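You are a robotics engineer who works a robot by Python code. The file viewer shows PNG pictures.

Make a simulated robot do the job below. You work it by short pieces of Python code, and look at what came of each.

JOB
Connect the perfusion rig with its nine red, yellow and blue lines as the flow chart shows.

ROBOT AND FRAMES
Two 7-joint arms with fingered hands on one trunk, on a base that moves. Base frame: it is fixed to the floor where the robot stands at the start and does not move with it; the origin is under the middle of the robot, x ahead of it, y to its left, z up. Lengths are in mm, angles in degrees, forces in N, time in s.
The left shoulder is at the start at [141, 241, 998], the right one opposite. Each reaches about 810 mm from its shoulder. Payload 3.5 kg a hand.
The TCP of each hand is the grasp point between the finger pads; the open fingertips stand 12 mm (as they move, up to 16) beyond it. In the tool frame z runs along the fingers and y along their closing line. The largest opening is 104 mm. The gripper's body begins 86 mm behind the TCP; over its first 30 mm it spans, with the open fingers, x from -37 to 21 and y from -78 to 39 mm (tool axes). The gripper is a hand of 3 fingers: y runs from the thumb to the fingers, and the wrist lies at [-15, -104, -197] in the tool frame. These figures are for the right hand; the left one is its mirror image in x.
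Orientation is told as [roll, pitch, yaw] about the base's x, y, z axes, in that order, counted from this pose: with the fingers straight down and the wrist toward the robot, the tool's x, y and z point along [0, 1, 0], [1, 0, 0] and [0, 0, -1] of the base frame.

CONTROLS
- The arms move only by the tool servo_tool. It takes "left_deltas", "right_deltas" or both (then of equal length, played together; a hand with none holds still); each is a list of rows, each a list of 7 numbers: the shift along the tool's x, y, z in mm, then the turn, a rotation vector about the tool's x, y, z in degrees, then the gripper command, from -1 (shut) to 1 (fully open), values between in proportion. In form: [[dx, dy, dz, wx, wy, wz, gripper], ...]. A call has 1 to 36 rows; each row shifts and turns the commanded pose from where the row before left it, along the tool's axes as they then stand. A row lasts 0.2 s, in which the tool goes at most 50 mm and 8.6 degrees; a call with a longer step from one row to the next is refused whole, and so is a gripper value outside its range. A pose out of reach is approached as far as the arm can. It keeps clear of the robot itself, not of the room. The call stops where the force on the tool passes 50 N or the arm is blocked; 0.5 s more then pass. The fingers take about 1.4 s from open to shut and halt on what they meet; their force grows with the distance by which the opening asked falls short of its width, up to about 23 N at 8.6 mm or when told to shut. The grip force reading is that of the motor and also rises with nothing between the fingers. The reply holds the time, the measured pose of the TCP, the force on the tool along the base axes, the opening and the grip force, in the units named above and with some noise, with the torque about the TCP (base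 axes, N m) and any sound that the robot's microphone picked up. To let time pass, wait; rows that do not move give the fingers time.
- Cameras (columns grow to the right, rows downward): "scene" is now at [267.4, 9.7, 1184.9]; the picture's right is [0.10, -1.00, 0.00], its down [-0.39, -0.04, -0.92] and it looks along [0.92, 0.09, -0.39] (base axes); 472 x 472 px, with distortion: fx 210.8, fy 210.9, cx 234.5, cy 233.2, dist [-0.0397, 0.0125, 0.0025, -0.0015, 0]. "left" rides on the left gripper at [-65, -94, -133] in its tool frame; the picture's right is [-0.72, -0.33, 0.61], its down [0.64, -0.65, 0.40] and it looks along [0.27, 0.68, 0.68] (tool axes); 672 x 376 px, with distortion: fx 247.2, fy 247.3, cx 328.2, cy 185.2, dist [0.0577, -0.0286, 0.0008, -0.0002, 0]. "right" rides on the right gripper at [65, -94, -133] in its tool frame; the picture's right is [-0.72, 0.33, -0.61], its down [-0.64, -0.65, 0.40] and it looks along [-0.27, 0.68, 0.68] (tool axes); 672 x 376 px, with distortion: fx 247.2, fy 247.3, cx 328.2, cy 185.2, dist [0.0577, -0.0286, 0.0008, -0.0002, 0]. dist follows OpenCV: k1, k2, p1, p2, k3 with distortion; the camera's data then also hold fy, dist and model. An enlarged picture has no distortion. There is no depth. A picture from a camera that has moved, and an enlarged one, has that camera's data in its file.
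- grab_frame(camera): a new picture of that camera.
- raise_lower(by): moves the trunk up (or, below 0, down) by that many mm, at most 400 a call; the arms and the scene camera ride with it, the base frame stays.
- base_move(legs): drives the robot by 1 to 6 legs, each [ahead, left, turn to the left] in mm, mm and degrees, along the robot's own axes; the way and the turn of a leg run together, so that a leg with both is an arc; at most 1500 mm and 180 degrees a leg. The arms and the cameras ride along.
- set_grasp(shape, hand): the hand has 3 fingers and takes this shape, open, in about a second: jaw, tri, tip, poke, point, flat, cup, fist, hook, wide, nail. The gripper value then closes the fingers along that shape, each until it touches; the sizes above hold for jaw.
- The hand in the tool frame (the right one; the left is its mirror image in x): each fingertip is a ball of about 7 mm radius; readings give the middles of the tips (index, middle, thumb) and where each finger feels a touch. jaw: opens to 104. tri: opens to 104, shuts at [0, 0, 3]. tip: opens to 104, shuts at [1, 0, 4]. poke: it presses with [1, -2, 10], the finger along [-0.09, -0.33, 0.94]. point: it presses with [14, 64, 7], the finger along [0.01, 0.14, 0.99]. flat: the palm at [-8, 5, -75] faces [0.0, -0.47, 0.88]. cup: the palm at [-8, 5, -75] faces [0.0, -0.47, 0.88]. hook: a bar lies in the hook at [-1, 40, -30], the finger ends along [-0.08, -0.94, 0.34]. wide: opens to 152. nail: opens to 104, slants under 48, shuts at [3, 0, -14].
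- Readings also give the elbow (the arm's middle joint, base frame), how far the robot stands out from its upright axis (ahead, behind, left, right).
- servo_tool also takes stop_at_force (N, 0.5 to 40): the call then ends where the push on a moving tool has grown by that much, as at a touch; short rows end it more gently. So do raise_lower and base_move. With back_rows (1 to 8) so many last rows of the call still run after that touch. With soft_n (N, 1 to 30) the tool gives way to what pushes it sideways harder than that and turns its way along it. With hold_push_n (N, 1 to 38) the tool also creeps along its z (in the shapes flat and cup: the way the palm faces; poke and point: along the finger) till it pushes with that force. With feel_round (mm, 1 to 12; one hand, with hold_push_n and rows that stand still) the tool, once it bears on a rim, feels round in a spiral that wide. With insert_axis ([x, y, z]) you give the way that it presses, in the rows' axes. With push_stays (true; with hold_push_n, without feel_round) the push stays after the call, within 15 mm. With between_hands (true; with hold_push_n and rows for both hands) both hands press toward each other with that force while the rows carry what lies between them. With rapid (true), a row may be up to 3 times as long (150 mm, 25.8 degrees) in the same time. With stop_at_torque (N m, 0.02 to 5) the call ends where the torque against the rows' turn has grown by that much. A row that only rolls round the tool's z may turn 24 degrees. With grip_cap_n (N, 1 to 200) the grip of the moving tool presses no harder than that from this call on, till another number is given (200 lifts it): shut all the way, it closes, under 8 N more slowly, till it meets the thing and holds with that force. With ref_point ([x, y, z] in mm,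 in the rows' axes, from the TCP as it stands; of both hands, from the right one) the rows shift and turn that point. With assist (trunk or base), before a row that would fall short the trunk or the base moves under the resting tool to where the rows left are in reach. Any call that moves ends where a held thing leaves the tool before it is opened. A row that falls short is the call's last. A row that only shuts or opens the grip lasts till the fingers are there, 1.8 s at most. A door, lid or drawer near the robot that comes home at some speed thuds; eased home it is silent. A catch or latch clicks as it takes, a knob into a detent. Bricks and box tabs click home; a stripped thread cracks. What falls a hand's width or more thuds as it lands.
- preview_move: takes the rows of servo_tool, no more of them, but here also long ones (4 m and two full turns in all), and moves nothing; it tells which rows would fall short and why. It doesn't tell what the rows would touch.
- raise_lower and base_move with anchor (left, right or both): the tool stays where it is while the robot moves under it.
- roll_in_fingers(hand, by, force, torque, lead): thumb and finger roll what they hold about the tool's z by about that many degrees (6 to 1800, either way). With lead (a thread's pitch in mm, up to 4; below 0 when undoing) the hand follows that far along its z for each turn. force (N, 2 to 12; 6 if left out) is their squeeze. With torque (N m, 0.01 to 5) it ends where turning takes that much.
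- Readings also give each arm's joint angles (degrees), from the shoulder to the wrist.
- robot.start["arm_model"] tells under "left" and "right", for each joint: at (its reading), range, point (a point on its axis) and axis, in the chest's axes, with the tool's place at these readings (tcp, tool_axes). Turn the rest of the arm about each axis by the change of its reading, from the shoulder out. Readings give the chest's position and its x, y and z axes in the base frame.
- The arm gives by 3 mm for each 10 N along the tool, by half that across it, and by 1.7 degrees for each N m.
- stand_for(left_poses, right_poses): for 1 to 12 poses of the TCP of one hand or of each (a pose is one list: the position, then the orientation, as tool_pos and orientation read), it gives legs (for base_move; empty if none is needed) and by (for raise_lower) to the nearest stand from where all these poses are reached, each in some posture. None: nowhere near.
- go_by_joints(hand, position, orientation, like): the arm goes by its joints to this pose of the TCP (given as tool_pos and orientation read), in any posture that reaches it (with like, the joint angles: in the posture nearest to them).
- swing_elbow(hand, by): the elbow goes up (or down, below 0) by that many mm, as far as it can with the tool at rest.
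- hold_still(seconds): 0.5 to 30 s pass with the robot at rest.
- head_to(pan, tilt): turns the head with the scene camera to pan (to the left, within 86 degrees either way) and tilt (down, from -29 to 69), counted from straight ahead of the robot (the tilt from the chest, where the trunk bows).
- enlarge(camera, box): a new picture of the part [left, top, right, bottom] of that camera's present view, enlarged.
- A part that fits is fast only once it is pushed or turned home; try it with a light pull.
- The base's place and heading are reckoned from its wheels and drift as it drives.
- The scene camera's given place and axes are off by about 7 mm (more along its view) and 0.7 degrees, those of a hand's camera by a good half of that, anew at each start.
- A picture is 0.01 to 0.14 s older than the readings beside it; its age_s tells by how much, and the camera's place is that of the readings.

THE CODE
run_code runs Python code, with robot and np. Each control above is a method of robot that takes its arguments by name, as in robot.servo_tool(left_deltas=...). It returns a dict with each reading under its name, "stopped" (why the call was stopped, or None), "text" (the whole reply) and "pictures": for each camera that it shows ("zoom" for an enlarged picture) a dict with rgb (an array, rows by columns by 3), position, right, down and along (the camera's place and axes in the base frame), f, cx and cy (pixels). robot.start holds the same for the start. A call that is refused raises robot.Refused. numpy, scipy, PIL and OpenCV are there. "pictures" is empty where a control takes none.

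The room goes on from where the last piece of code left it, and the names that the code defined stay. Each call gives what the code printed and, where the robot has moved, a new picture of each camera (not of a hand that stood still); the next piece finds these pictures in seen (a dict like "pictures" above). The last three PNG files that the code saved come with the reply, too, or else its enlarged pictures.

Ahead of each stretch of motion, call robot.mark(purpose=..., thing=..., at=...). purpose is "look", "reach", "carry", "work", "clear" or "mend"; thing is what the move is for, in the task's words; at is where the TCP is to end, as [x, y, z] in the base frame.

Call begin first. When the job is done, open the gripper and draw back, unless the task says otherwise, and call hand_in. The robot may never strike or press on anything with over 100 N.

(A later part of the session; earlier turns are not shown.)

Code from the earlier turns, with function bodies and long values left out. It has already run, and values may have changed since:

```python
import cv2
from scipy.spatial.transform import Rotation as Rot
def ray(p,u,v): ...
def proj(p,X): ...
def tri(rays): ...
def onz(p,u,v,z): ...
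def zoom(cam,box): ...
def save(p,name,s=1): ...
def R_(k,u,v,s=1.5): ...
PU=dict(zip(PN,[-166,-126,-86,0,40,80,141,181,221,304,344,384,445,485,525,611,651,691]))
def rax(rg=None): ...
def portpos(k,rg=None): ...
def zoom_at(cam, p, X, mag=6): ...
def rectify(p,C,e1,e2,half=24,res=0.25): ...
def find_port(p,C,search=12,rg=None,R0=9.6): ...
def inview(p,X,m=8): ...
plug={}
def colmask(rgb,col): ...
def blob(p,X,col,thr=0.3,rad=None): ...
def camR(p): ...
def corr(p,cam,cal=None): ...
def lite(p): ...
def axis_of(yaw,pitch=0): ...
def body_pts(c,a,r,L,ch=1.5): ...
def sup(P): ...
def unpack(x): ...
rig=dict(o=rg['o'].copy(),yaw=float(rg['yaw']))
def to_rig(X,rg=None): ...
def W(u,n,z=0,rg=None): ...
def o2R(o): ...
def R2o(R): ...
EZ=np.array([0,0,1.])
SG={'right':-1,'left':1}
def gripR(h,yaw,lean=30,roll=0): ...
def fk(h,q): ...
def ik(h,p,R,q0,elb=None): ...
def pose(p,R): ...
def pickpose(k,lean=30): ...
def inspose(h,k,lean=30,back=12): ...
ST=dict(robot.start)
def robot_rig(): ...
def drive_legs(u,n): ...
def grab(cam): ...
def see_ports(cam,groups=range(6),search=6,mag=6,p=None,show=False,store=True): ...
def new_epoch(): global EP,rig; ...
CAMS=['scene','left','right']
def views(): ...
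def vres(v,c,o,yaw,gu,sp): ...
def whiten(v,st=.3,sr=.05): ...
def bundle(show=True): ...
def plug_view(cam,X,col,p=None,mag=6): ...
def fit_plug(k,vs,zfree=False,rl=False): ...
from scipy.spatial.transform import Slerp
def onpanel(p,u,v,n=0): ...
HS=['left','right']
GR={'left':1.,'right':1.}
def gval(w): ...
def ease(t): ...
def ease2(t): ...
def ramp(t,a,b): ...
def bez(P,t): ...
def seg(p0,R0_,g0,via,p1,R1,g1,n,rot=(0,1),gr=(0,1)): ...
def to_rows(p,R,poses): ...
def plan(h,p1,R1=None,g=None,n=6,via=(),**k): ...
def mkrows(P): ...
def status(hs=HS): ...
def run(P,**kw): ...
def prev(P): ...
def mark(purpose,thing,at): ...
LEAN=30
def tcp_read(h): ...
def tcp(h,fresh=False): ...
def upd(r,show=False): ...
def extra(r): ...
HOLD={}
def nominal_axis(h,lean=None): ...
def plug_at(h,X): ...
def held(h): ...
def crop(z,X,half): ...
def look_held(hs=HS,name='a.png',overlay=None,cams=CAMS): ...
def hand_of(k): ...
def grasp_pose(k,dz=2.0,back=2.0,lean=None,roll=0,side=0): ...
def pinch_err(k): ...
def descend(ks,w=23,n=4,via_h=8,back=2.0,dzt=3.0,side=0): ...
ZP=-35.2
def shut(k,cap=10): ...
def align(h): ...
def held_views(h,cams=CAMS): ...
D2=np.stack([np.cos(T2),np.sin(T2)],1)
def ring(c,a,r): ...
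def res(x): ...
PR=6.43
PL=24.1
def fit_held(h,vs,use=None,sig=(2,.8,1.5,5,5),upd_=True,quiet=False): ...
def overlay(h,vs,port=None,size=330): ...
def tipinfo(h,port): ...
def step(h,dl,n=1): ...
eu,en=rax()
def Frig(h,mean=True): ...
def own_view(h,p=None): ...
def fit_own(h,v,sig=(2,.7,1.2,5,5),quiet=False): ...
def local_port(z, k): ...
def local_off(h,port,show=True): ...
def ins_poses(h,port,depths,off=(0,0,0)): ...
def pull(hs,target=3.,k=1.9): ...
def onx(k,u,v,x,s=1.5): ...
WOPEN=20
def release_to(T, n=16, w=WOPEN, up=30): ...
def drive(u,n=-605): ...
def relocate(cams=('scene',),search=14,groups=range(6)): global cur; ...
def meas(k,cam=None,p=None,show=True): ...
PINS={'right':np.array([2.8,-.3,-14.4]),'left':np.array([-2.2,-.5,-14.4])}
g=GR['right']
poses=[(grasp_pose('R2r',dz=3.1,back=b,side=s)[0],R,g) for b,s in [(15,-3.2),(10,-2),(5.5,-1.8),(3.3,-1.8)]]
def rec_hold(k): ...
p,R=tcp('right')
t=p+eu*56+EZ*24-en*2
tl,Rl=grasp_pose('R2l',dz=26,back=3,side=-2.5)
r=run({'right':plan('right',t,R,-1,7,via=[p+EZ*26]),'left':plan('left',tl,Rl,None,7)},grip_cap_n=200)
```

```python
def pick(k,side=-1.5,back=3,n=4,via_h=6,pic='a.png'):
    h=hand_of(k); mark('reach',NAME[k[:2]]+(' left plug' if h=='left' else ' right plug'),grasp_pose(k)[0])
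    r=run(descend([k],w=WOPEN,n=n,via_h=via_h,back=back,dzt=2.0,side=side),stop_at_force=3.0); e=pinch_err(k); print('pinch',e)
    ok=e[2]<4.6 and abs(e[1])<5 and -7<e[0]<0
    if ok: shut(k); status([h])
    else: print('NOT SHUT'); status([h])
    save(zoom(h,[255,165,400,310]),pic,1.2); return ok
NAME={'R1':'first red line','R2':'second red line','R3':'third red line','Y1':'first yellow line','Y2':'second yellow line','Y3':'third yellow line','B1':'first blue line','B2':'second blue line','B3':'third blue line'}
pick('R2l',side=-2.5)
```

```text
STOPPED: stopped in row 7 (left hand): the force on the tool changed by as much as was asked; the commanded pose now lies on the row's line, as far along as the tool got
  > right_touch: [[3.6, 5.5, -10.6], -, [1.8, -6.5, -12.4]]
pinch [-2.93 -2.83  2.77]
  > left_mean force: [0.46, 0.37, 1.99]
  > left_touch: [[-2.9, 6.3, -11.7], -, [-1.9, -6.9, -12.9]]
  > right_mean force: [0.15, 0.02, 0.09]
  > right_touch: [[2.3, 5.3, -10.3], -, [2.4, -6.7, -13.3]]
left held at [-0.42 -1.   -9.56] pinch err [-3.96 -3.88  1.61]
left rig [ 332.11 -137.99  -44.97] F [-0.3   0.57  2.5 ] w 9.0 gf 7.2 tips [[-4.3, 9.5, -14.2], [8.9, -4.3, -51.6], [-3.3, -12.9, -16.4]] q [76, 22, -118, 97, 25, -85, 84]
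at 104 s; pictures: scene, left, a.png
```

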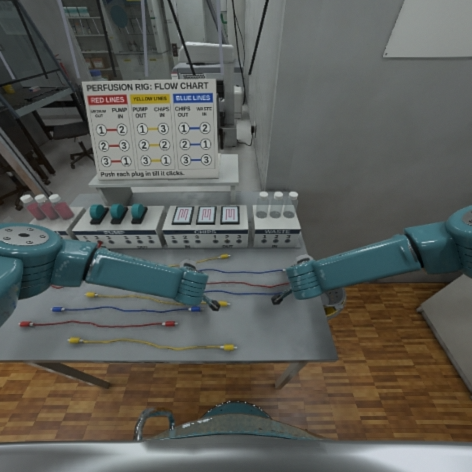

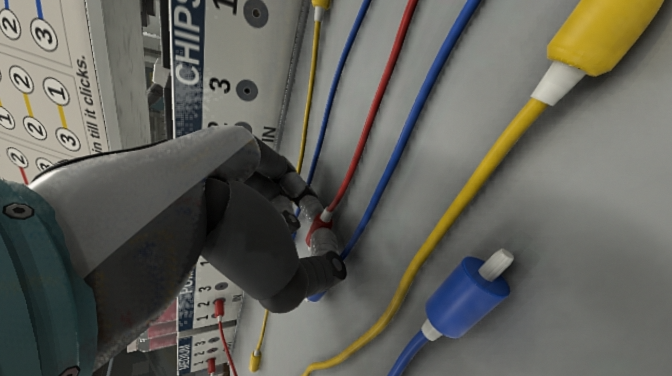

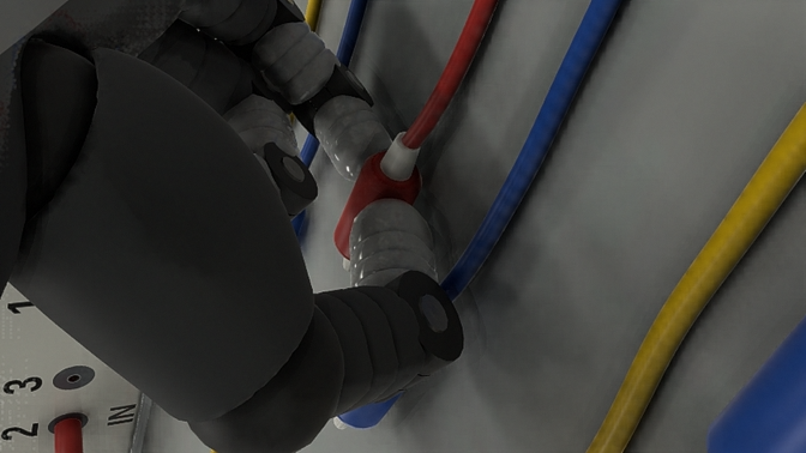

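```python
def lift_plan(T,n=19,up=45,rot=(.1,1)):
    P={}
    for h,(t,Rt,via) in T.items():
        p,R=tcp(h); P[h]=plan(h,t,Rt,-1,n,via=[p+EZ*up,p+EZ*up*2]+list(via),rot=rot)
    return P
def check(P):
    d=[np.linalg.norm(a[0]-b[0]) for a,b in zip(P['left'],P['right'])] if len(P)==2 else [0]
    rows=mkrows(P); ms=max(np.linalg.norm(np.array(v)[:,3:6],axis=1).max() for v in rows.values())
    t=robot.preview_move(**rows)['text'].split('\n'); t=[l for l in t if 'fingertips at' not in l]
    print('spread',int(max(d)),int(min(d)),'max turn',round(ms,1),t); return ms<=8.55 and t[0].startswith('every row')
ROLL={'left':20,'right':-20}
ub=robot_rig()[0]
tl,Rl=plug_at('left',W(ub-103,-135,120)); tr,Rr_=plug_at('right',W(ub+103,-135,120))
P=lift_plan({'left':(tl,Rl,[]),'right':(tr,Rr_,[])},n=19)
mark('carry','second red line to MEDIUM OUT 2 and PUMP IN 3',W(80,-33))
if check(P):
    r=run(P,grip_cap_n=200); status()
```

```text
spread 405 204 max turn 7.0 ['every row is in reach']
  > left_touch: [[-1.5, 5.0, -10.9], -, [-0.3, -7.6, -12.6]]
  > right_touch: [[1.6, 3.6, -9.9], -, [2.3, -6.8, -12.3]]
left rig [ 395.07 -126.18  112.97] F [ 0.82 -0.36 -1.1 ] w 6.3 gf 10.7 tips [[-3.8, 8.7, -13.4], [9.0, -1.8, -59.3], [-0.6, -12.1, -15.3]] q [111, 31, -125, 113, 64, -39, -7]
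right rig [ 600.77 -129.08  113.16] F [-0.61  0.6  -0.2 ] w 6.6 gf 9.9 tips [[2.9, 9.5, -13.8], [-7.7, -2.2, -58.5], [1.6, -12.6, -14.8]] q [95, 51, -119, 112, -5, 1, 53]
at 109 s; pictures: scene, right, left
```

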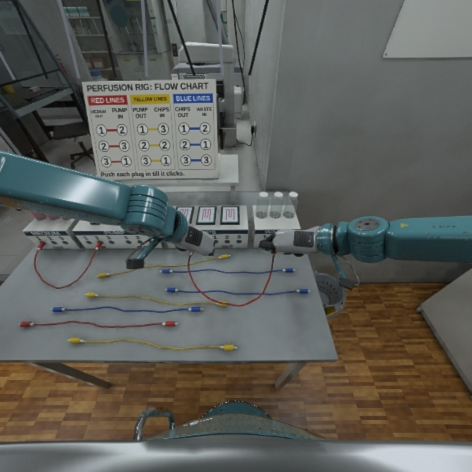

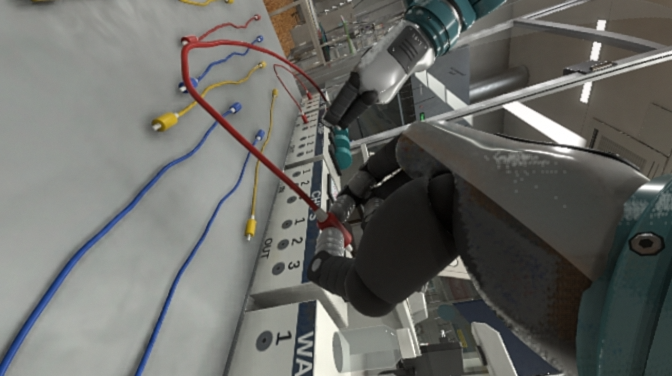

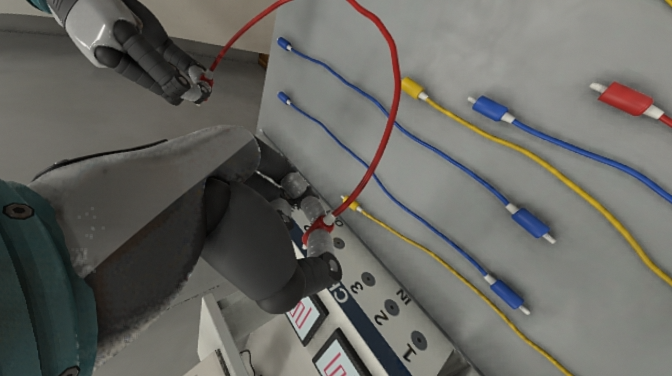

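```python
def refit(hs=HS,name='a.png',ports=None,sig=(2,.7,1.2,6,12)):
    t=[]
    for h in hs:
        v=own_view(h); x=fit_own(h,v,sig=sig,quiet=True)
        if abs(x[3])>5 or abs(x[4])>5: v=own_view(h)
        x=fit_own(h,v,sig=sig); t.append(overlay(h,[v],ports[h] if ports else None,460)[:,460*CAMS.index(h):460*(CAMS.index(h)+1)])
    save(np.hstack(t),name)
refit()
```

```text
left fit along,y,up,yaw,pitch [-0.35  0.58  1.25  7.77 10.24] c [ -0.1   -1.12 -10.82] cost 8.6 cord True
right fit along,y,up,yaw,pitch [-0.07 -0.28  0.49 -0.47 17.15] c [  0.81  -1.83 -10.01] cost 7.6 cord True
at 109 s; pictures: a.png
```

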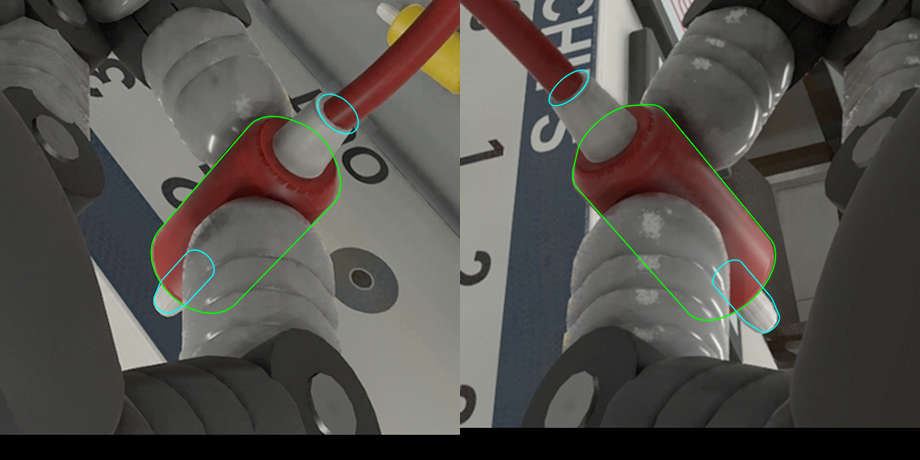

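```python
mark('carry','second red line to MEDIUM OUT 2 and PUMP IN 3',W(80,-33))
drive(-18,-605); relocate(); status(); refit()
```

```text
> left_touch: [[-1.4, 5.1, -10.0], -, [-0.8, -6.9, -13.3]]
  > right_touch: [[0.8, 4.0, -9.9], -, [1.0, -7.4, -11.5]]
robot at [ -22.43 -609.13   -0.41]
scene {'pi1': [0.4, -0.0]}
rig {'o': array([831.99, 319.94, 891.63]), 'yaw': 23.70692582976609} chi2 0.0 robot [ -22.79 -609.13   -0.41]
left rig [-123.48 -124.86  111.76] F [ 0.38 -0.38 -0.2 ] w 6.4 gf 9.9 tips [[-3.8, 8.7, -13.4], [9.0, -1.8, -59.3], [-0.4, -11.9, -16.3]] q [112, 31, -125, 114, 64, -39, -7]
right rig [  82.43 -127.15  113.41] F [ 0.71  0.13 -0.2 ] w 6.6 gf 10.5 tips [[2.9, 9.5, -13.8], [-7.7, -2.2, -58.5], [1.4, -12.4, -15.6]] q [95, 51, -119, 112, -5, 0, 53]
left fit along,y,up,yaw,pitch [-0.17  0.57  1.15  8.02 10.67] c [  0.01  -1.03 -10.64] cost 8.4 cord True
right fit along,y,up,yaw,pitch [ 0.16 -0.33  0.64  0.89 18.15] c [  0.55  -1.78 -10.03] cost 7.6 cord True
at 112 s; pictures: scene, right, left, a.png
```

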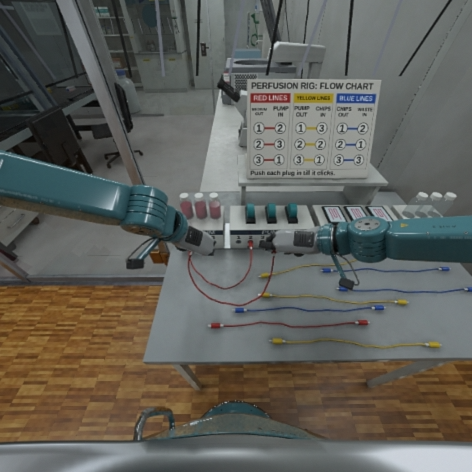

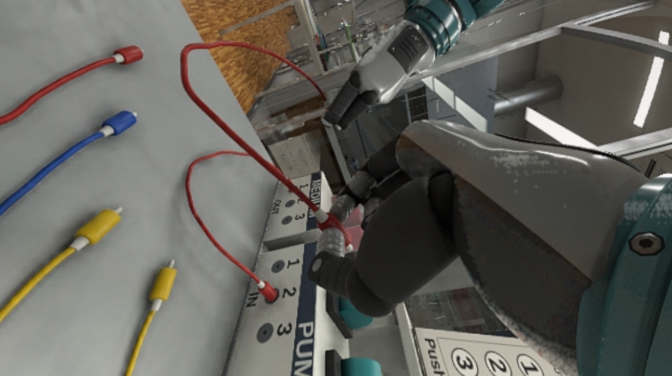

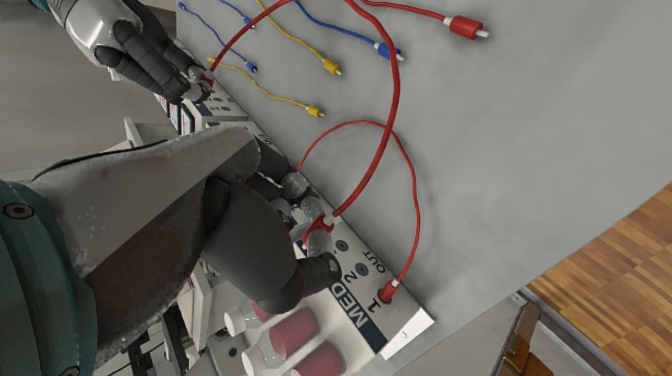

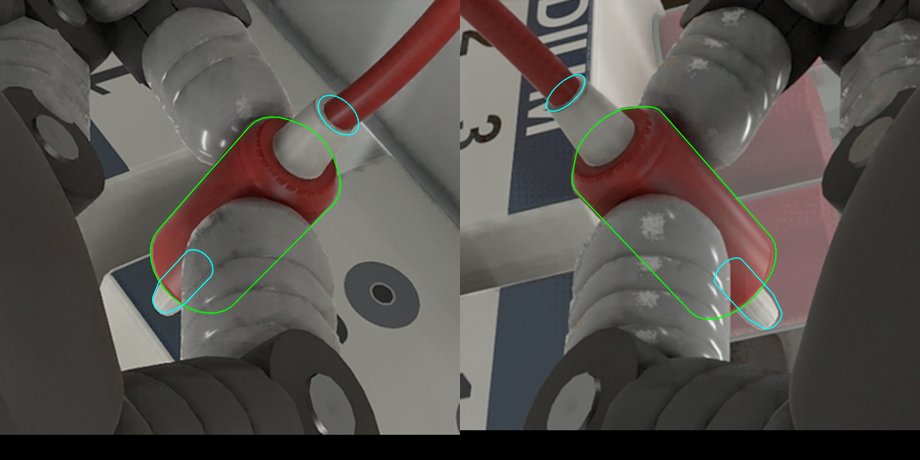

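```python
relocate(cams=('left','right'),search=6,groups=range(3))
def align(h,fp=1.):
    # fp: share of the plug's pitch in the fingers that the hand makes up for
    a0=nominal_axis(h); e1=np.array([0,1.,0]); e2=np.array([SG[h]*np.sin(np.radians(LEAN)),0,-np.cos(np.radians(LEAN))]); a=HOLD[h]['a']
    ya=np.clip(np.arcsin(a@e1),-np.radians(6),np.radians(6)); pi_=np.arctan2(a@e2,a@a0)
    pi_=min(pi_,np.radians(17))*fp if pi_>0 else pi_
    at=np.cos(ya)*(np.cos(pi_)*a0+np.sin(pi_)*e2)+np.sin(ya)*e1
    R=gripR(h,rig['yaw'],LEAN,ROLL[h]); a=R@at; en=rax()[1]; v=np.cross(a,en); s=np.linalg.norm(v)
    return (Rot.from_rotvec(v/s*np.arcsin(s)).as_matrix() if s>1e-9 else np.eye(3))@R
def tip_at(h,X,fp=1.):
    R=align(h,fp); return X-R@(HOLD[h]['c']+21*HOLD[h]['a']),R
tl,Rl=tip_at('left',W(PU['m2'],-13,.5),.7); tr,Rr_=tip_at('right',W(PU['pi3'],-13,.5),.7)
P={'left':plan('left',tl,Rl,-1,10,via=[tl-en*45+EZ*25]),'right':plan('right',tr,Rr_,-1,10,via=[tr-en*45+EZ*25])}
if check(P):
    r=run(P); status(); refit(ports={'left':'m2','right':'pi3'})
    OFF={}
    for h,k in [('left','m2'),('right','pi3')]: OFF[h]=local_off(h,k); tipinfo(h,k)
```

```text
left {'m2': [-0.5, 2.1], 'm3': [-0.1, 2.3]}
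right {'m2': [2.8, 0.3], 'm3': [2.5, 0.4], 'pi1': [1.7, 0.6], 'pi3': [1.5, 0.7]}
rig {'o': array([831.44, 319.43, 891.63]), 'yaw': 23.48269909591707} chi2 0.74 robot [ -20.66 -608.51   -0.18]
spread 205 203 max turn 1.5 ['every row is in reach']
  > left_touch: [[-1.7, 5.1, -9.7], -, [-0.7, -6.6, -12.7]]
  > right_touch: [[2.3, 3.5, -10.7], -, [0.4, -6.5, -12.5]]
left rig [-129.85  -30.77   -9.99] F [-0.66 -1.02  0.2 ] w 6.4 gf 10.2 tips [[-3.8, 8.7, -13.4], [9.0, -1.8, -59.3], [-0.4, -11.9, -16.3]] q [90, 18, -122, 72, 82, -32, -31]
right rig [ 73.4  -30.78 -11.37] F [ 1.03  0.86 -0.1 ] w 6.6 gf 10.6 tips [[3.4, 8.8, -14.2], [-7.7, -2.2, -58.5], [0.5, -11.9, -15.5]] q [76, 25, -113, 55, -2, 34, 54]
left fit along,y,up,yaw,pitch [-0.05  0.6   1.15  7.86 11.4 ] c [  0.12  -1.   -10.58] cost 8.0 cord True
right fit along,y,up,yaw,pitch [ 0.06 -0.12  0.65  6.44 18.24] c [  0.62  -1.67 -10.08] cost 8.5 cord True
    m1 (array([-0.81, -1.38]), 69, 27.4)
left m2 offset u,n,z [-0.82 -0.54 -0.97]
left pin tip rel port (u,n,z) [ -0.99 -13.88   0.5 ]
    pi2 (array([ 2.48, -0.37]), 32, 14.9)
right pi3 offset u,n,z [ 1.32  0.99 -0.75]
right pin tip rel port (u,n,z) [ -2.92 -13.71  -0.5 ]
at 115 s; pictures: scene, right, left, a.png
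```

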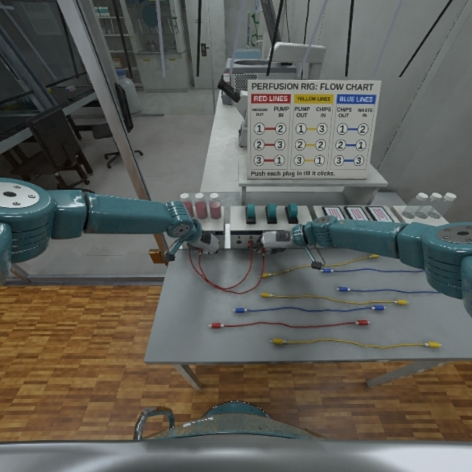

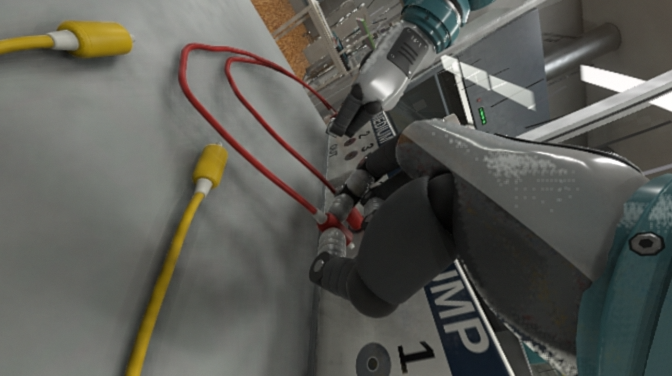

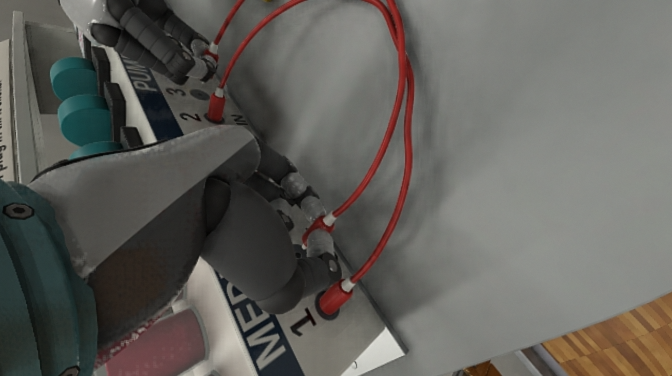

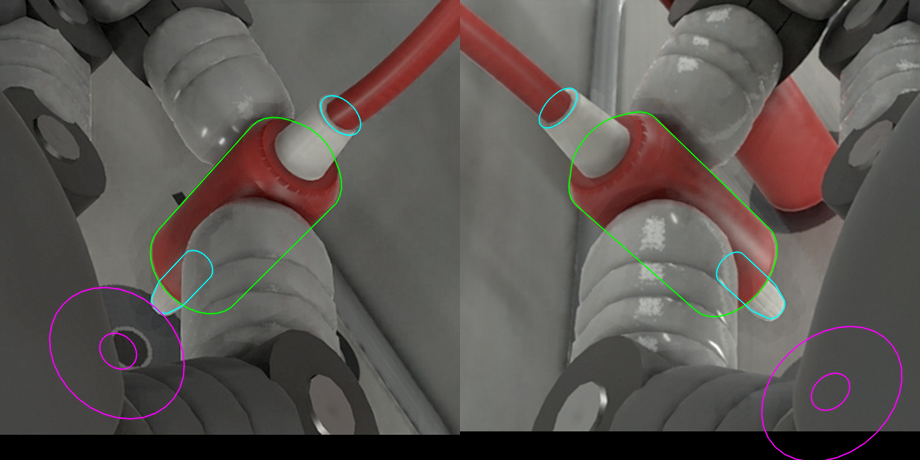

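```python
PORT={'left':'m2','right':'pi3'}
def aim(h,d,fp=1.):
    o=OFF[h] if OFF.get(h) is not None else np.zeros(3); return tip_at(h,W(PU[PORT[h]]+o[0],d+o[1],o[2]),fp)
def survey(hs=HS,name='a.png',show=True):
    refit(hs,name,PORT); E={}
    for h in hs:
        o=local_off(h,PORT[h],show)
        if o is not None: OFF[h]=o
        X,a=held(h); E[h]=to_rig(X+a*21)-np.array([PU[PORT[h]],0,0])-OFF[h]; print(h,'tip error u,n,z',E[h],'axis u,z deg',to_rig(rig['o']+a*57.3)[[0,2]])
    return E
mark('work','second red line into MEDIUM OUT 2 and PUMP IN 3',aim('right',9)[0])
P={h:plan(h,*aim(h,-3.5),-1,3) for h in HS}
r=run(P,stop_at_force=3); status(); E=survey()
cur={c:grab(c) for c in CAMS}
t=[]
for h,cam in [('left','right'),('right','left')]:
    vs=held_views(h,[cam]); t.append(overlay(h,vs,PORT[h],460)[:,460*CAMS.index(cam):460*(CAMS.index(cam)+1)])
save(np.hstack(t),'b.png')
```

```text
> left_touch: [[-1.7, 5.2, -10.5], -, [-1.2, -7.1, -11.2]]
  > right_touch: [[2.1, 4.2, -9.9], -, [1.3, -7.1, -12.3]]
left rig [-130.28  -20.83   -8.95] F [ 0.43  0.25 -0.3 ] w 6.4 gf 9.9 tips [[-3.8, 8.7, -13.4], [9.0, -1.8, -59.3], [-1.3, -12.3, -16.2]] q [87, 16, -118, 65, 91, -36, -41]
right rig [ 77.1  -19.17  -7.82] F [ 0.7   0.35 -1.5 ] w 6.6 gf 10.0 tips [[3.4, 8.8, -14.2], [-7.7, -2.2, -58.5], [0.5, -11.9, -15.5]] q [78, 22, -116, 47, -1, 39, 62]
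left fit along,y,up,yaw,pitch [-0.52  0.49  1.12  6.31 12.18] c [ -0.31  -1.31 -10.79] cost 8.6 cord True
right fit along,y,up,yaw,pitch [ 0.12 -0.06  0.64  6.49 18.49] c [  0.58  -1.61 -10.04] cost 9.8 cord True
    m1 (array([-2.  , -0.31]), 52, 24.2)
    m2 (array([-1.53, -0.45]), 19, 2.4)
left m2 offset u,n,z [-1.89 -0.56  0.11]
left tip error u,n,z [-0.75 -3.14  0.98] axis u,z deg [0.24 0.69]
    pi1 (array([2.49, 0.78]), 34, 12.5)
    pi2 (array([2.22, 0.53]), 21, 3.4)
    pi3 (array([1.75, 0.38]), 19, 3.3)
right pi3 offset u,n,z [ 0.72  1.11 -0.1 ]
right tip error u,n,z [ 0.77 -2.3   1.41] axis u,z deg [-0.07  1.26]
at 116 s; pictures: scene, right, left, a.png, b.png
```

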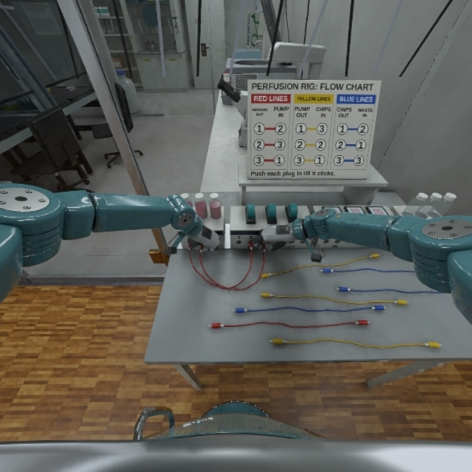

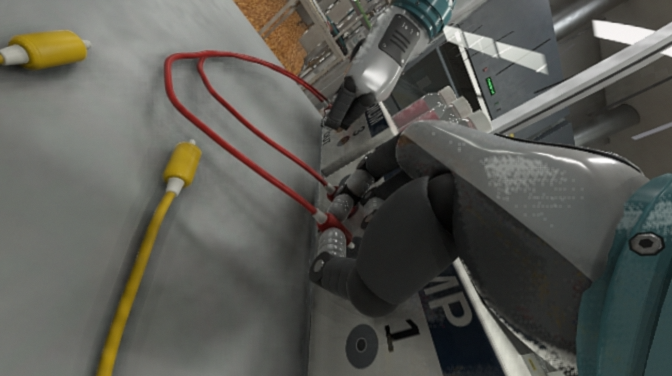

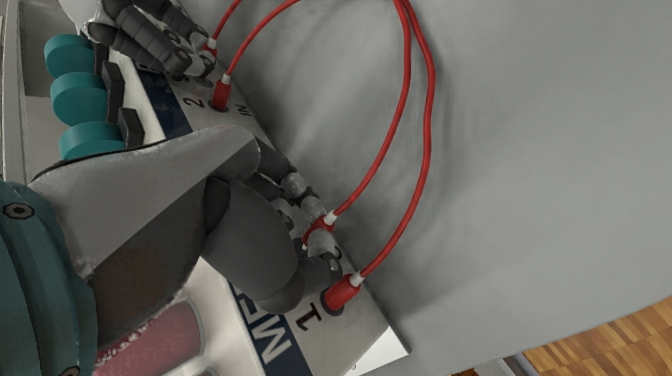

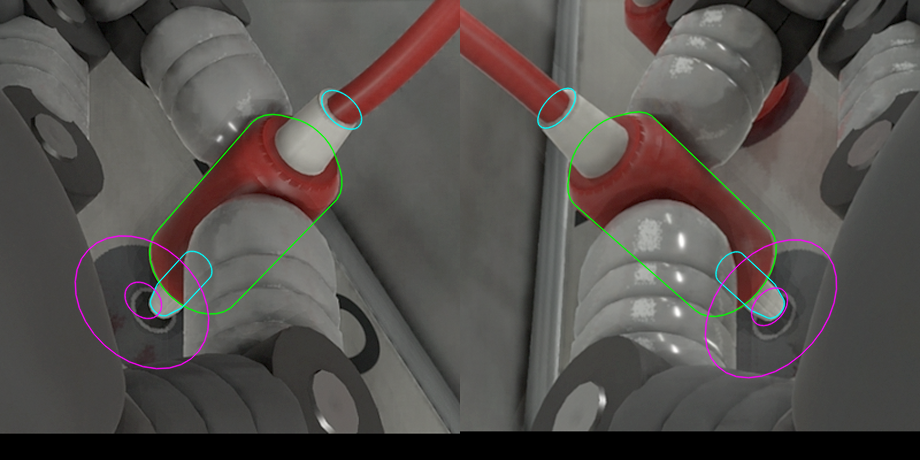

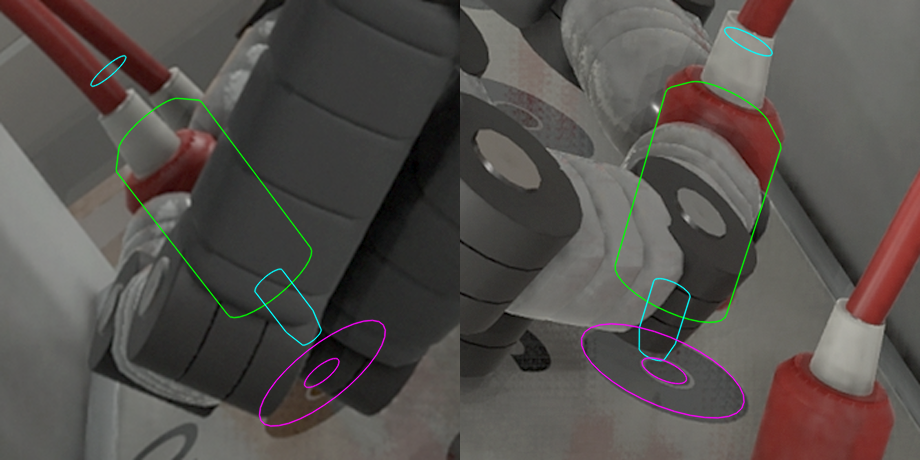

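```python
BIAS={'left':np.array([.5,1.3,-.6]),'right':np.array([0,0,0.])}
def enter(hs,E,depth=3.5,force=3.5):
    P={}
    for h in hs:
        p,R=tcp(h); e=E[h]+BIAS[h]; o=p-e[0]*eu-e[2]*EZ; D=depth-e[1]
        P[h]=[(o+en*D*f,R,-1) for f in (.12,.35,.6,.8,1)]
    r=run(P,stop_at_force=force)
    for h in hs: print(h,'F',Frig(h),'gf',ST[h+'_grasp_force'])
    return r
enter(HS,E); E=survey(show=False)
```

```text
STOPPED: stopped in row 5 (left hand): the force on the tool changed by as much as was asked; the commanded pose now lies on the row's line, as far along as the tool got
  > left_touch: [[-0.8, 3.5, -9.4], -, [0.6, -6.4, -10.9]]
  > right_touch: [[1.7, 3.4, -10.1], -, [2.2, -7.0, -11.9]]
left F [ 0.03 -1.43 -0.5 ] gf 19.9
right F [-1.43 -1.78  0.1 ] gf 11.5
left fit along,y,up,yaw,pitch [-0.77  0.23  1.3   7.74 14.88] c [ -0.43  -1.57 -11.07] cost 9.9 cord True
right fit along,y,up,yaw,pitch [-0.44 -0.53  0.57  5.3  19.45] c [  1.1   -1.73 -10.26] cost 11.1 cord True
left tip error u,n,z [-0.42  1.58  0.56] axis u,z deg [2.45 2.61]
right tip error u,n,z [-0.23  1.58  0.65] axis u,z deg [1.23 1.85]
at 118 s; pictures: scene, right, left, a.png
```

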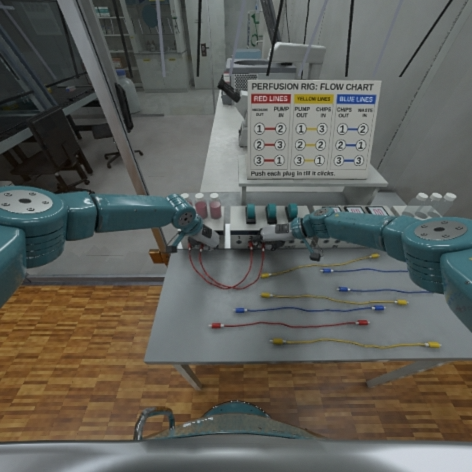

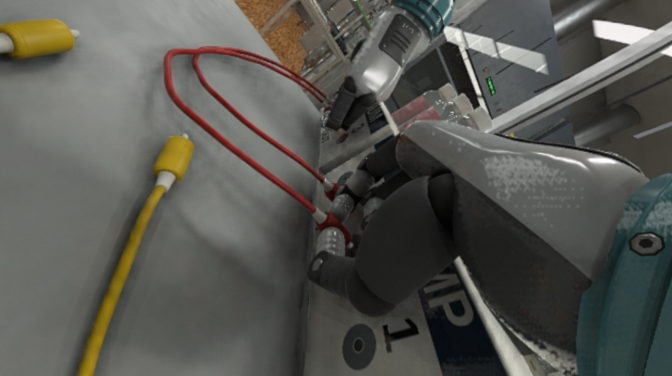

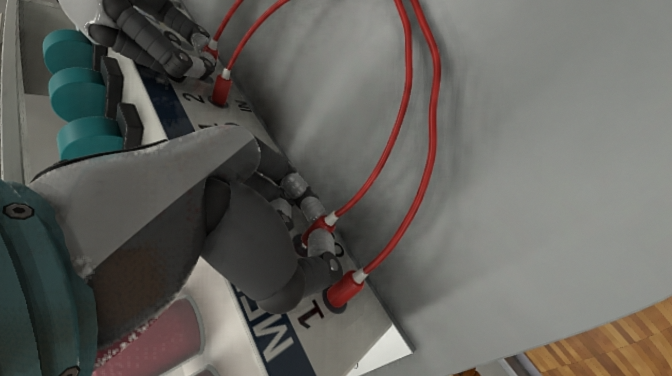

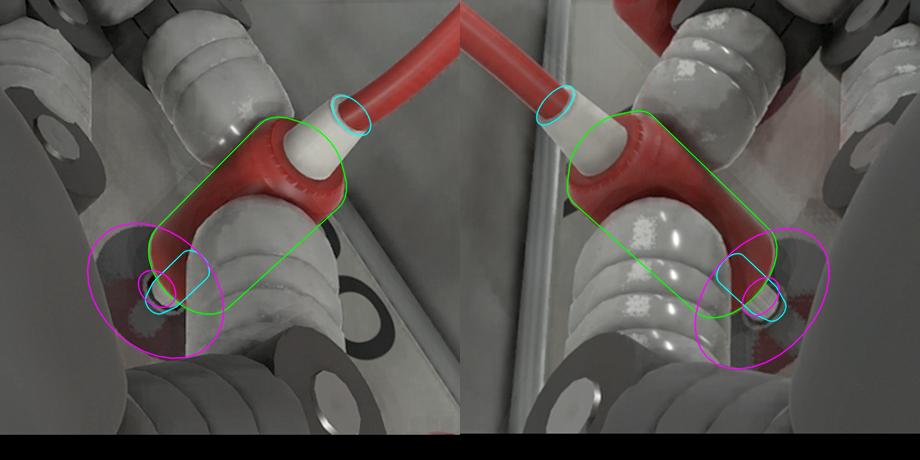

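```python
PIV={'left':np.array([-1.7,-1.4,-12.]),'right':np.array([2.2,-1.6,-12.])}
def home(h,E,force=15,total=None):
    p,R=tcp(h); X,a=held(h); ax=to_rig(rig['o']+a); q=p+R@PIV[h]
    lean_now=np.degrees(np.arcsin(R[:,2]@en)); dl=float(np.clip(28-lean_now,0,20))
    Rt=R@Rot.from_rotvec([0,np.radians(dl)*SG[h],0]).as_matrix()
    lat=np.clip(ax[0]*22*.7,-1.5,1.5)*eu+np.clip(ax[2]*22*.7,-1.5,1.5)*EZ
    D=total or float(np.clip(13.3-(E[h][1]+BIAS[h][1]),6,12)); sl=Slerp([0,1],Rot.from_matrix([R,Rt]))
    st=[(1.2,.3),(2.2,.65),(3.2,1)] if dl>4 else [(1.5,.5),(3,1)]
    st+=[(3.2+(D-3.2)*f,1) for f in (.25,.5,.75,1)]
    poses=[(q+lat*s+en*d-sl(s).as_matrix()@PIV[h],sl(s).as_matrix(),-1) for d,s in st]
    print(h,'lean',round(lean_now,1),'->',round(np.degrees(np.arcsin(Rt[:,2]@en)),1),'push',round(D,1))
    r=run({h:poses},stop_at_force=force); p,R=tcp(h)
    print(h,'F',Frig(h),'pinch',to_rig(p+R@PIV[h])-[PU[PORT[h]],0,0]-OFF[h],'gf',ST[h+'_grasp_force']); return r
r=home('left',E)
if 'heard' in r: r=home('right',E)
save(np.hstack([zoom('left',[270,170,382,290])['rgb'][:,130:540],zoom('right',[270,170,382,290])['rgb'][:,130:540]]),'a.png',1.3)
```

```text
left lean 18.7 -> 27.9 push 10.4
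  > left_touch: [[-2.2, 3.9, -9.2], -, [-1.6, -7.9, -10.9]]
  > right_touch: [[-0.1, 4.9, -7.6], -, [0.4, -6.4, -10.5]]
left F [ -0.92 -11.16  -1.9 ] pinch [ -1.16 -13.88  -2.12] gf 22.9
at 120 s; pictures: scene, left, a.png
```

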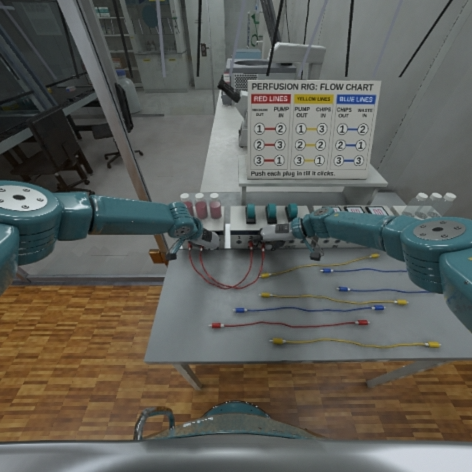

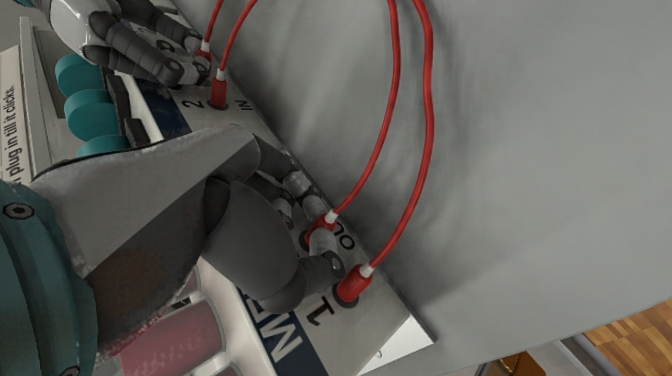

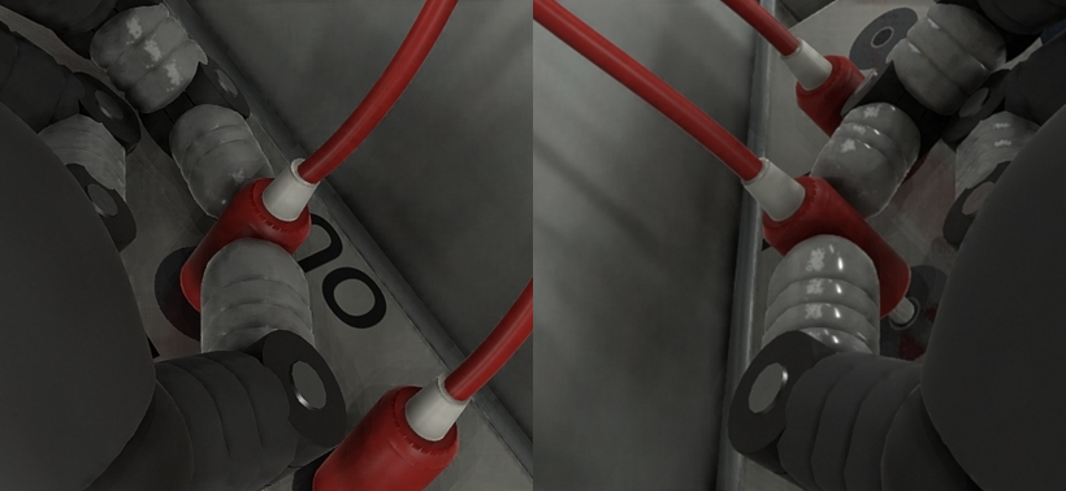

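```python
def more(h,d=3.,force=9):
    p,R=tcp(h); r=run({h:[(p+en*d*f,R,-1) for f in (.35,.7,1)]},stop_at_force=force); p,R=tcp(h)
    print(h,'F',Frig(h),'pinch',to_rig(p+R@PIV[h])-[PU[PORT[h]],0,0]-OFF[h],'gf',ST[h+'_grasp_force']); return r
r=more('left')
save(np.hstack([zoom('left',[270,170,382,290])['rgb'][:,130:540],zoom('right',[270,170,382,290])['rgb'][:,130:540]]),'a.png',1.3)
```

```text
> left_touch: [[-1.8, 3.9, -10.5], [18.0, 25.1, -26.7], [-0.5, -8.0, -10.8]]
  > right_touch: [[0.0, 5.1, -8.0], -, [0.2, -7.0, -9.8]]
  > heard: snap
left F [  0.25 -16.24  -1.2 ] pinch [  0.6  -11.84  -0.54] gf 23.0
at 121 s; pictures: scene, a.png
```

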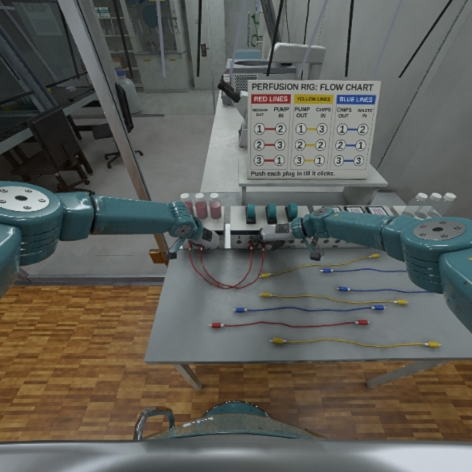

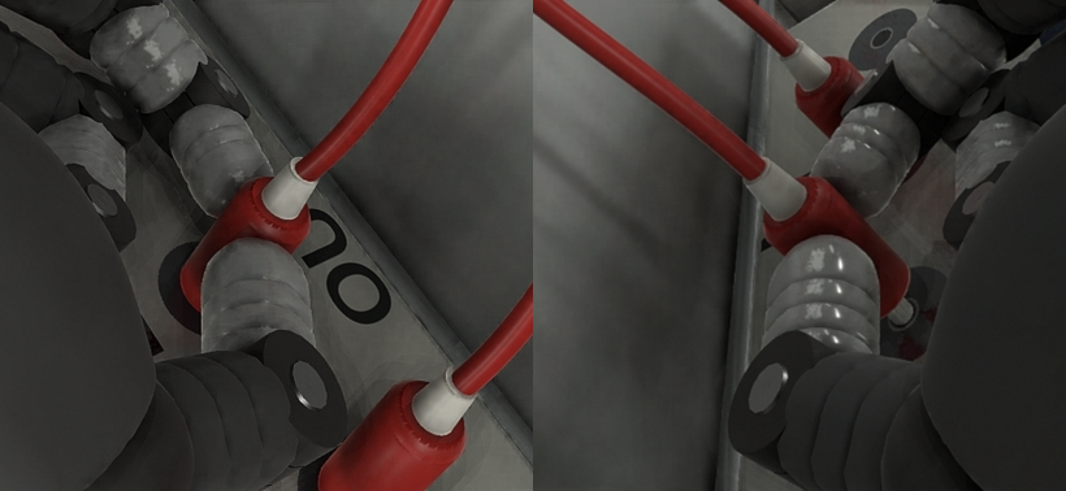

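```python
def home(h,E,force=17,total=None,lean=32):
    p,R=tcp(h); X,a=held(h); ax=to_rig(rig['o']+a); q=p+R@PIV[h]
    lean_now=np.degrees(np.arcsin(R[:,2]@en)); dl=float(np.clip(lean-lean_now,0,22))
    Rt=R@Rot.from_rotvec([0,np.radians(dl)*SG[h],0]).as_matrix()
    lat=np.clip(ax[0]*22*.7,-1.5,1.5)*eu+np.clip(ax[2]*22*.7,-1.5,1.5)*EZ
    D=total or float(np.clip(15.0-(E[h][1]+BIAS[h][1]),7,14)); sl=Slerp([0,1],Rot.from_matrix([R,Rt]))
    st=[(1.2,.3),(2.2,.65),(3.2,1)] if dl>6 else [(1.5,.5),(3.2,1)]
    st+=[(3.2+(D-3.2)*f,1) for f in (.25,.5,.75,1)]
    poses=[(q+lat*s+en*d-sl(s).as_matrix()@PIV[h],sl(s).as_matrix(),-1) for d,s in st]
    print(h,'lean',round(lean_now,1),'->',round(np.degrees(np.arcsin(Rt[:,2]@en)),1),'push',round(D,1))
    r=run({h:poses},stop_at_force=force); p,R=tcp(h)
    print(h,'F',Frig(h),'pinch',to_rig(p+R@PIV[h])-[PU[PORT[h]],0,0]-OFF[h],'gf',ST[h+'_grasp_force']); return r
def pull(hs,target=3.,k=2.1):
    P={}
    for h in hs:
        p,R=tcp(h); F=Frig(h); d=float(np.clip((target-F[1])/k,2,9)); lat=(F[0]*eu+F[2]*EZ)/6
        P[h]=[(p+lat*.5-en*d*.55,R,-1)]+[(p+lat-en*d,R,-1)]*3
    r=run(P)
    for h in hs: p,R=tcp(h); print(h,'pull',Frig(h),'pinch',to_rig(p+R@PIV[h])-[PU[PORT[h]],0,0]-OFF[h])
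def both_pic(name='a.png'): save(np.hstack([zoom('left',[270,170,382,290])['rgb'][:,130:540],zoom('right',[270,170,382,290])['rgb'][:,130:540]]),name,1.2)
pull(['left'])
E.update(survey(['right'],show=False))
r=home('right',E); both_pic()
```

```text
> left_mean force: [2.61, 2.65, -2.23]
  > left_touch: [[-1.8, 3.8, -9.0], -, [0.5, -7.0, -10.6]]
  > right_mean force: [-3.27, 1.48, -0.6]
  > right_touch: [[0.2, 5.4, -8.1], -, [-0.3, -7.3, -9.6]]
left pull [-1.39  3.45 -2.23] pinch [ -1.68 -14.27  -0.06]
right fit along,y,up,yaw,pitch [-0.2  -0.63  0.6   5.29 21.87] c [  0.87  -1.68 -10.17] cost 13.0 cord True
right tip error u,n,z [0.48 1.25 0.64] axis u,z deg [2.   3.27]
right lean 12.8 -> 31.9 push 13.7
  > left_touch: [[-1.8, 5.4, -8.7], -, [1.0, -7.7, -11.5]]
  > right_touch: [[1.0, 4.5, -9.6], -, [2.4, -7.2, -10.8]]
right F [ -4.05 -15.36  -2.2 ] pinch [ -2.91 -15.7   -1.66] gf 22.4
at 123 s; pictures: scene, right, left, a.png
```

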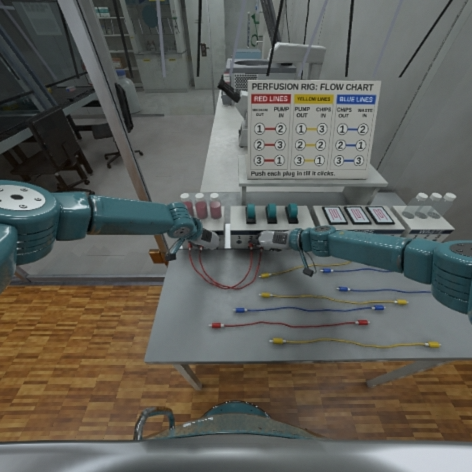

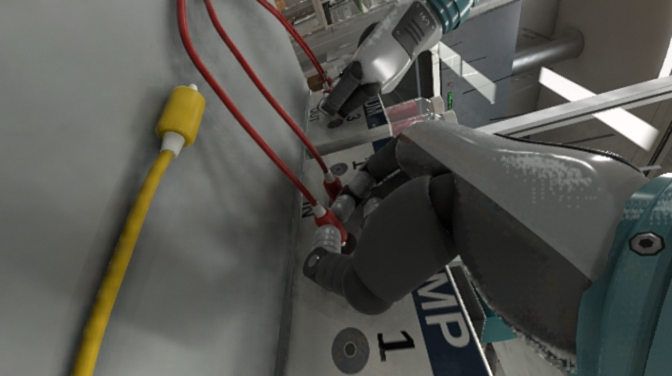

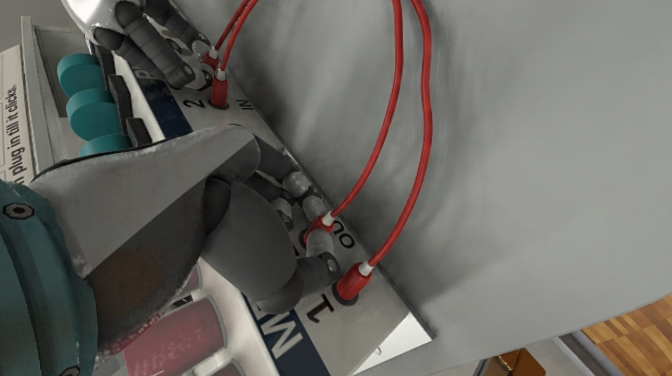

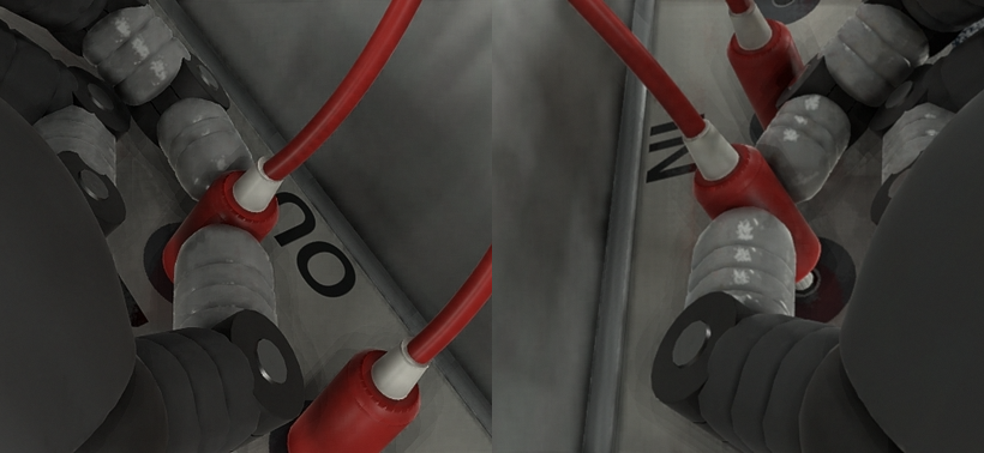

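```python
E.update(survey(['right'],show=True))
X,a=held('right'); print('centre',to_rig(X)-[PU['pi3'],0,0]-OFF['right'])
cur={c:grab(c) for c in CAMS}
vs=held_views('right',['left','scene']); save(overlay('right',vs,'pi3',460)[:,:920],'b.png')
```

```text
right fit along,y,up,yaw,pitch [-16.76 -13.17  10.69  -9.38  26.75] c [ 10.17 -15.12 -27.19] cost 419.0 cord True
    pi1 (array([ 1.7, -0.4]), 65, 25.8)
    pi3 (array([ 1.4 , -0.41]), 35, 12.9)
right pi3 offset u,n,z [ 1.02  0.52 -0.53]
right tip error u,n,z [ 18.89 -13.28  10.59] axis u,z deg [20.84 19.73]
centre [ 11.26 -31.46   3.36]
at 123 s; pictures: a.png, b.png
```

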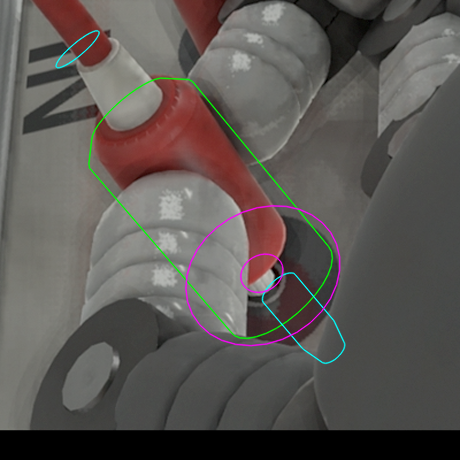

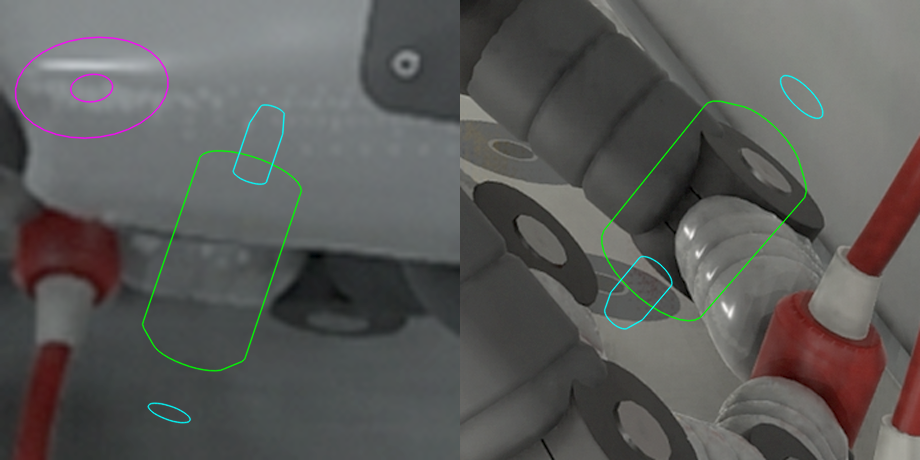

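```python
def own_view(h,p=None):
    X,a=held(h); col=HOLD[h]['col']; p=corr(p or grab(h),h)
    z0=zoom_at(h,p,X+a*1,5); z=corr(z0,h); sc=z['f']/((X-z['position'])@z['along'])
    cm=cv2.GaussianBlur(colmask(z['rgb'],col),(0,0),.8); m=(cm>{'R':.3,'Y':.36,'B':.3}[col])
    pr=np.zeros(m.shape,np.uint8); cv2.fillConvexPoly(pr,cv2.convexHull(proj(z,body_pts(X,a,PR+3,PL+7)).astype(np.int32)),1)
    ch=cv2.GaussianBlur((z['rgb'].max(2).astype(np.float32)-z['rgb'].min(2)),(0,0),.8); ref=np.median(ch[m&(pr>0)])
    m=(m&(ch>.42*ref)).astype(np.uint8)
    n,lab,st,ce=cv2.connectedComponentsWithStats(m); keep=[i for i in range(1,n) if st[i,4]>2*sc*sc and pr[lab==i].mean()>.8]
    v=dict(cam=h,z=z,sc=sc,s=None,cs=None)
    if keep:
        big=max(keep,key=lambda i:st[i,4]); keep=[i for i in keep if i==big or np.median(ch[lab==i])>.7*ref]
        yy,xx=np.nonzero(np.isin(lab,keep)); H=cv2.convexHull(np.c_[xx,yy].astype(np.int32))[:,0].astype(float); v['s']=(H@D2.T).max(0)+.5
    e=proj(z,X-a*20); d=proj(z,X)-e; d/=np.linalg.norm(d)
    yy,xx=np.nonzero((lab>0)&~np.isin(lab,keep)); Q=np.c_[xx,yy]; near=np.linalg.norm(Q-e,axis=1)<6*sc
    if near.sum()>20:
        i=np.bincount(lab[yy[near],xx[near]]).argmax(); Q=Q[near&(lab[yy,xx]==i)]
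        v['ci']=np.nonzero(D2@d>np.cos(np.radians(60)))[0]; v['cs']=(Q@D2[v['ci']].T).max(0)+.5
    return v
HOLD['right']['c']=np.array([1.5,-1.6,-10.2]); HOLD['right']['a']=nominal_axis('right')
E.update(survey(['right'],show=False))
X,a=held('right'); print('centre',to_rig(X)-[PU['pi3'],0,0]-OFF['right'])
vs=held_views('right',['left','scene']); save(overlay('right',vs,'pi3',460)[:,:920],'b.png')
```

```text
right fit along,y,up,yaw,pitch [-4.01 -0.24 -0.63 -1.38 11.83] c [  4.79  -2.19 -11.01] cost 9.8 cord True
right tip error u,n,z [0.51 3.05 0.74] axis u,z deg [10.58 10.36]
centre [ -3.36 -17.23  -3.06]
at 123 s; pictures: a.png, b.png
```

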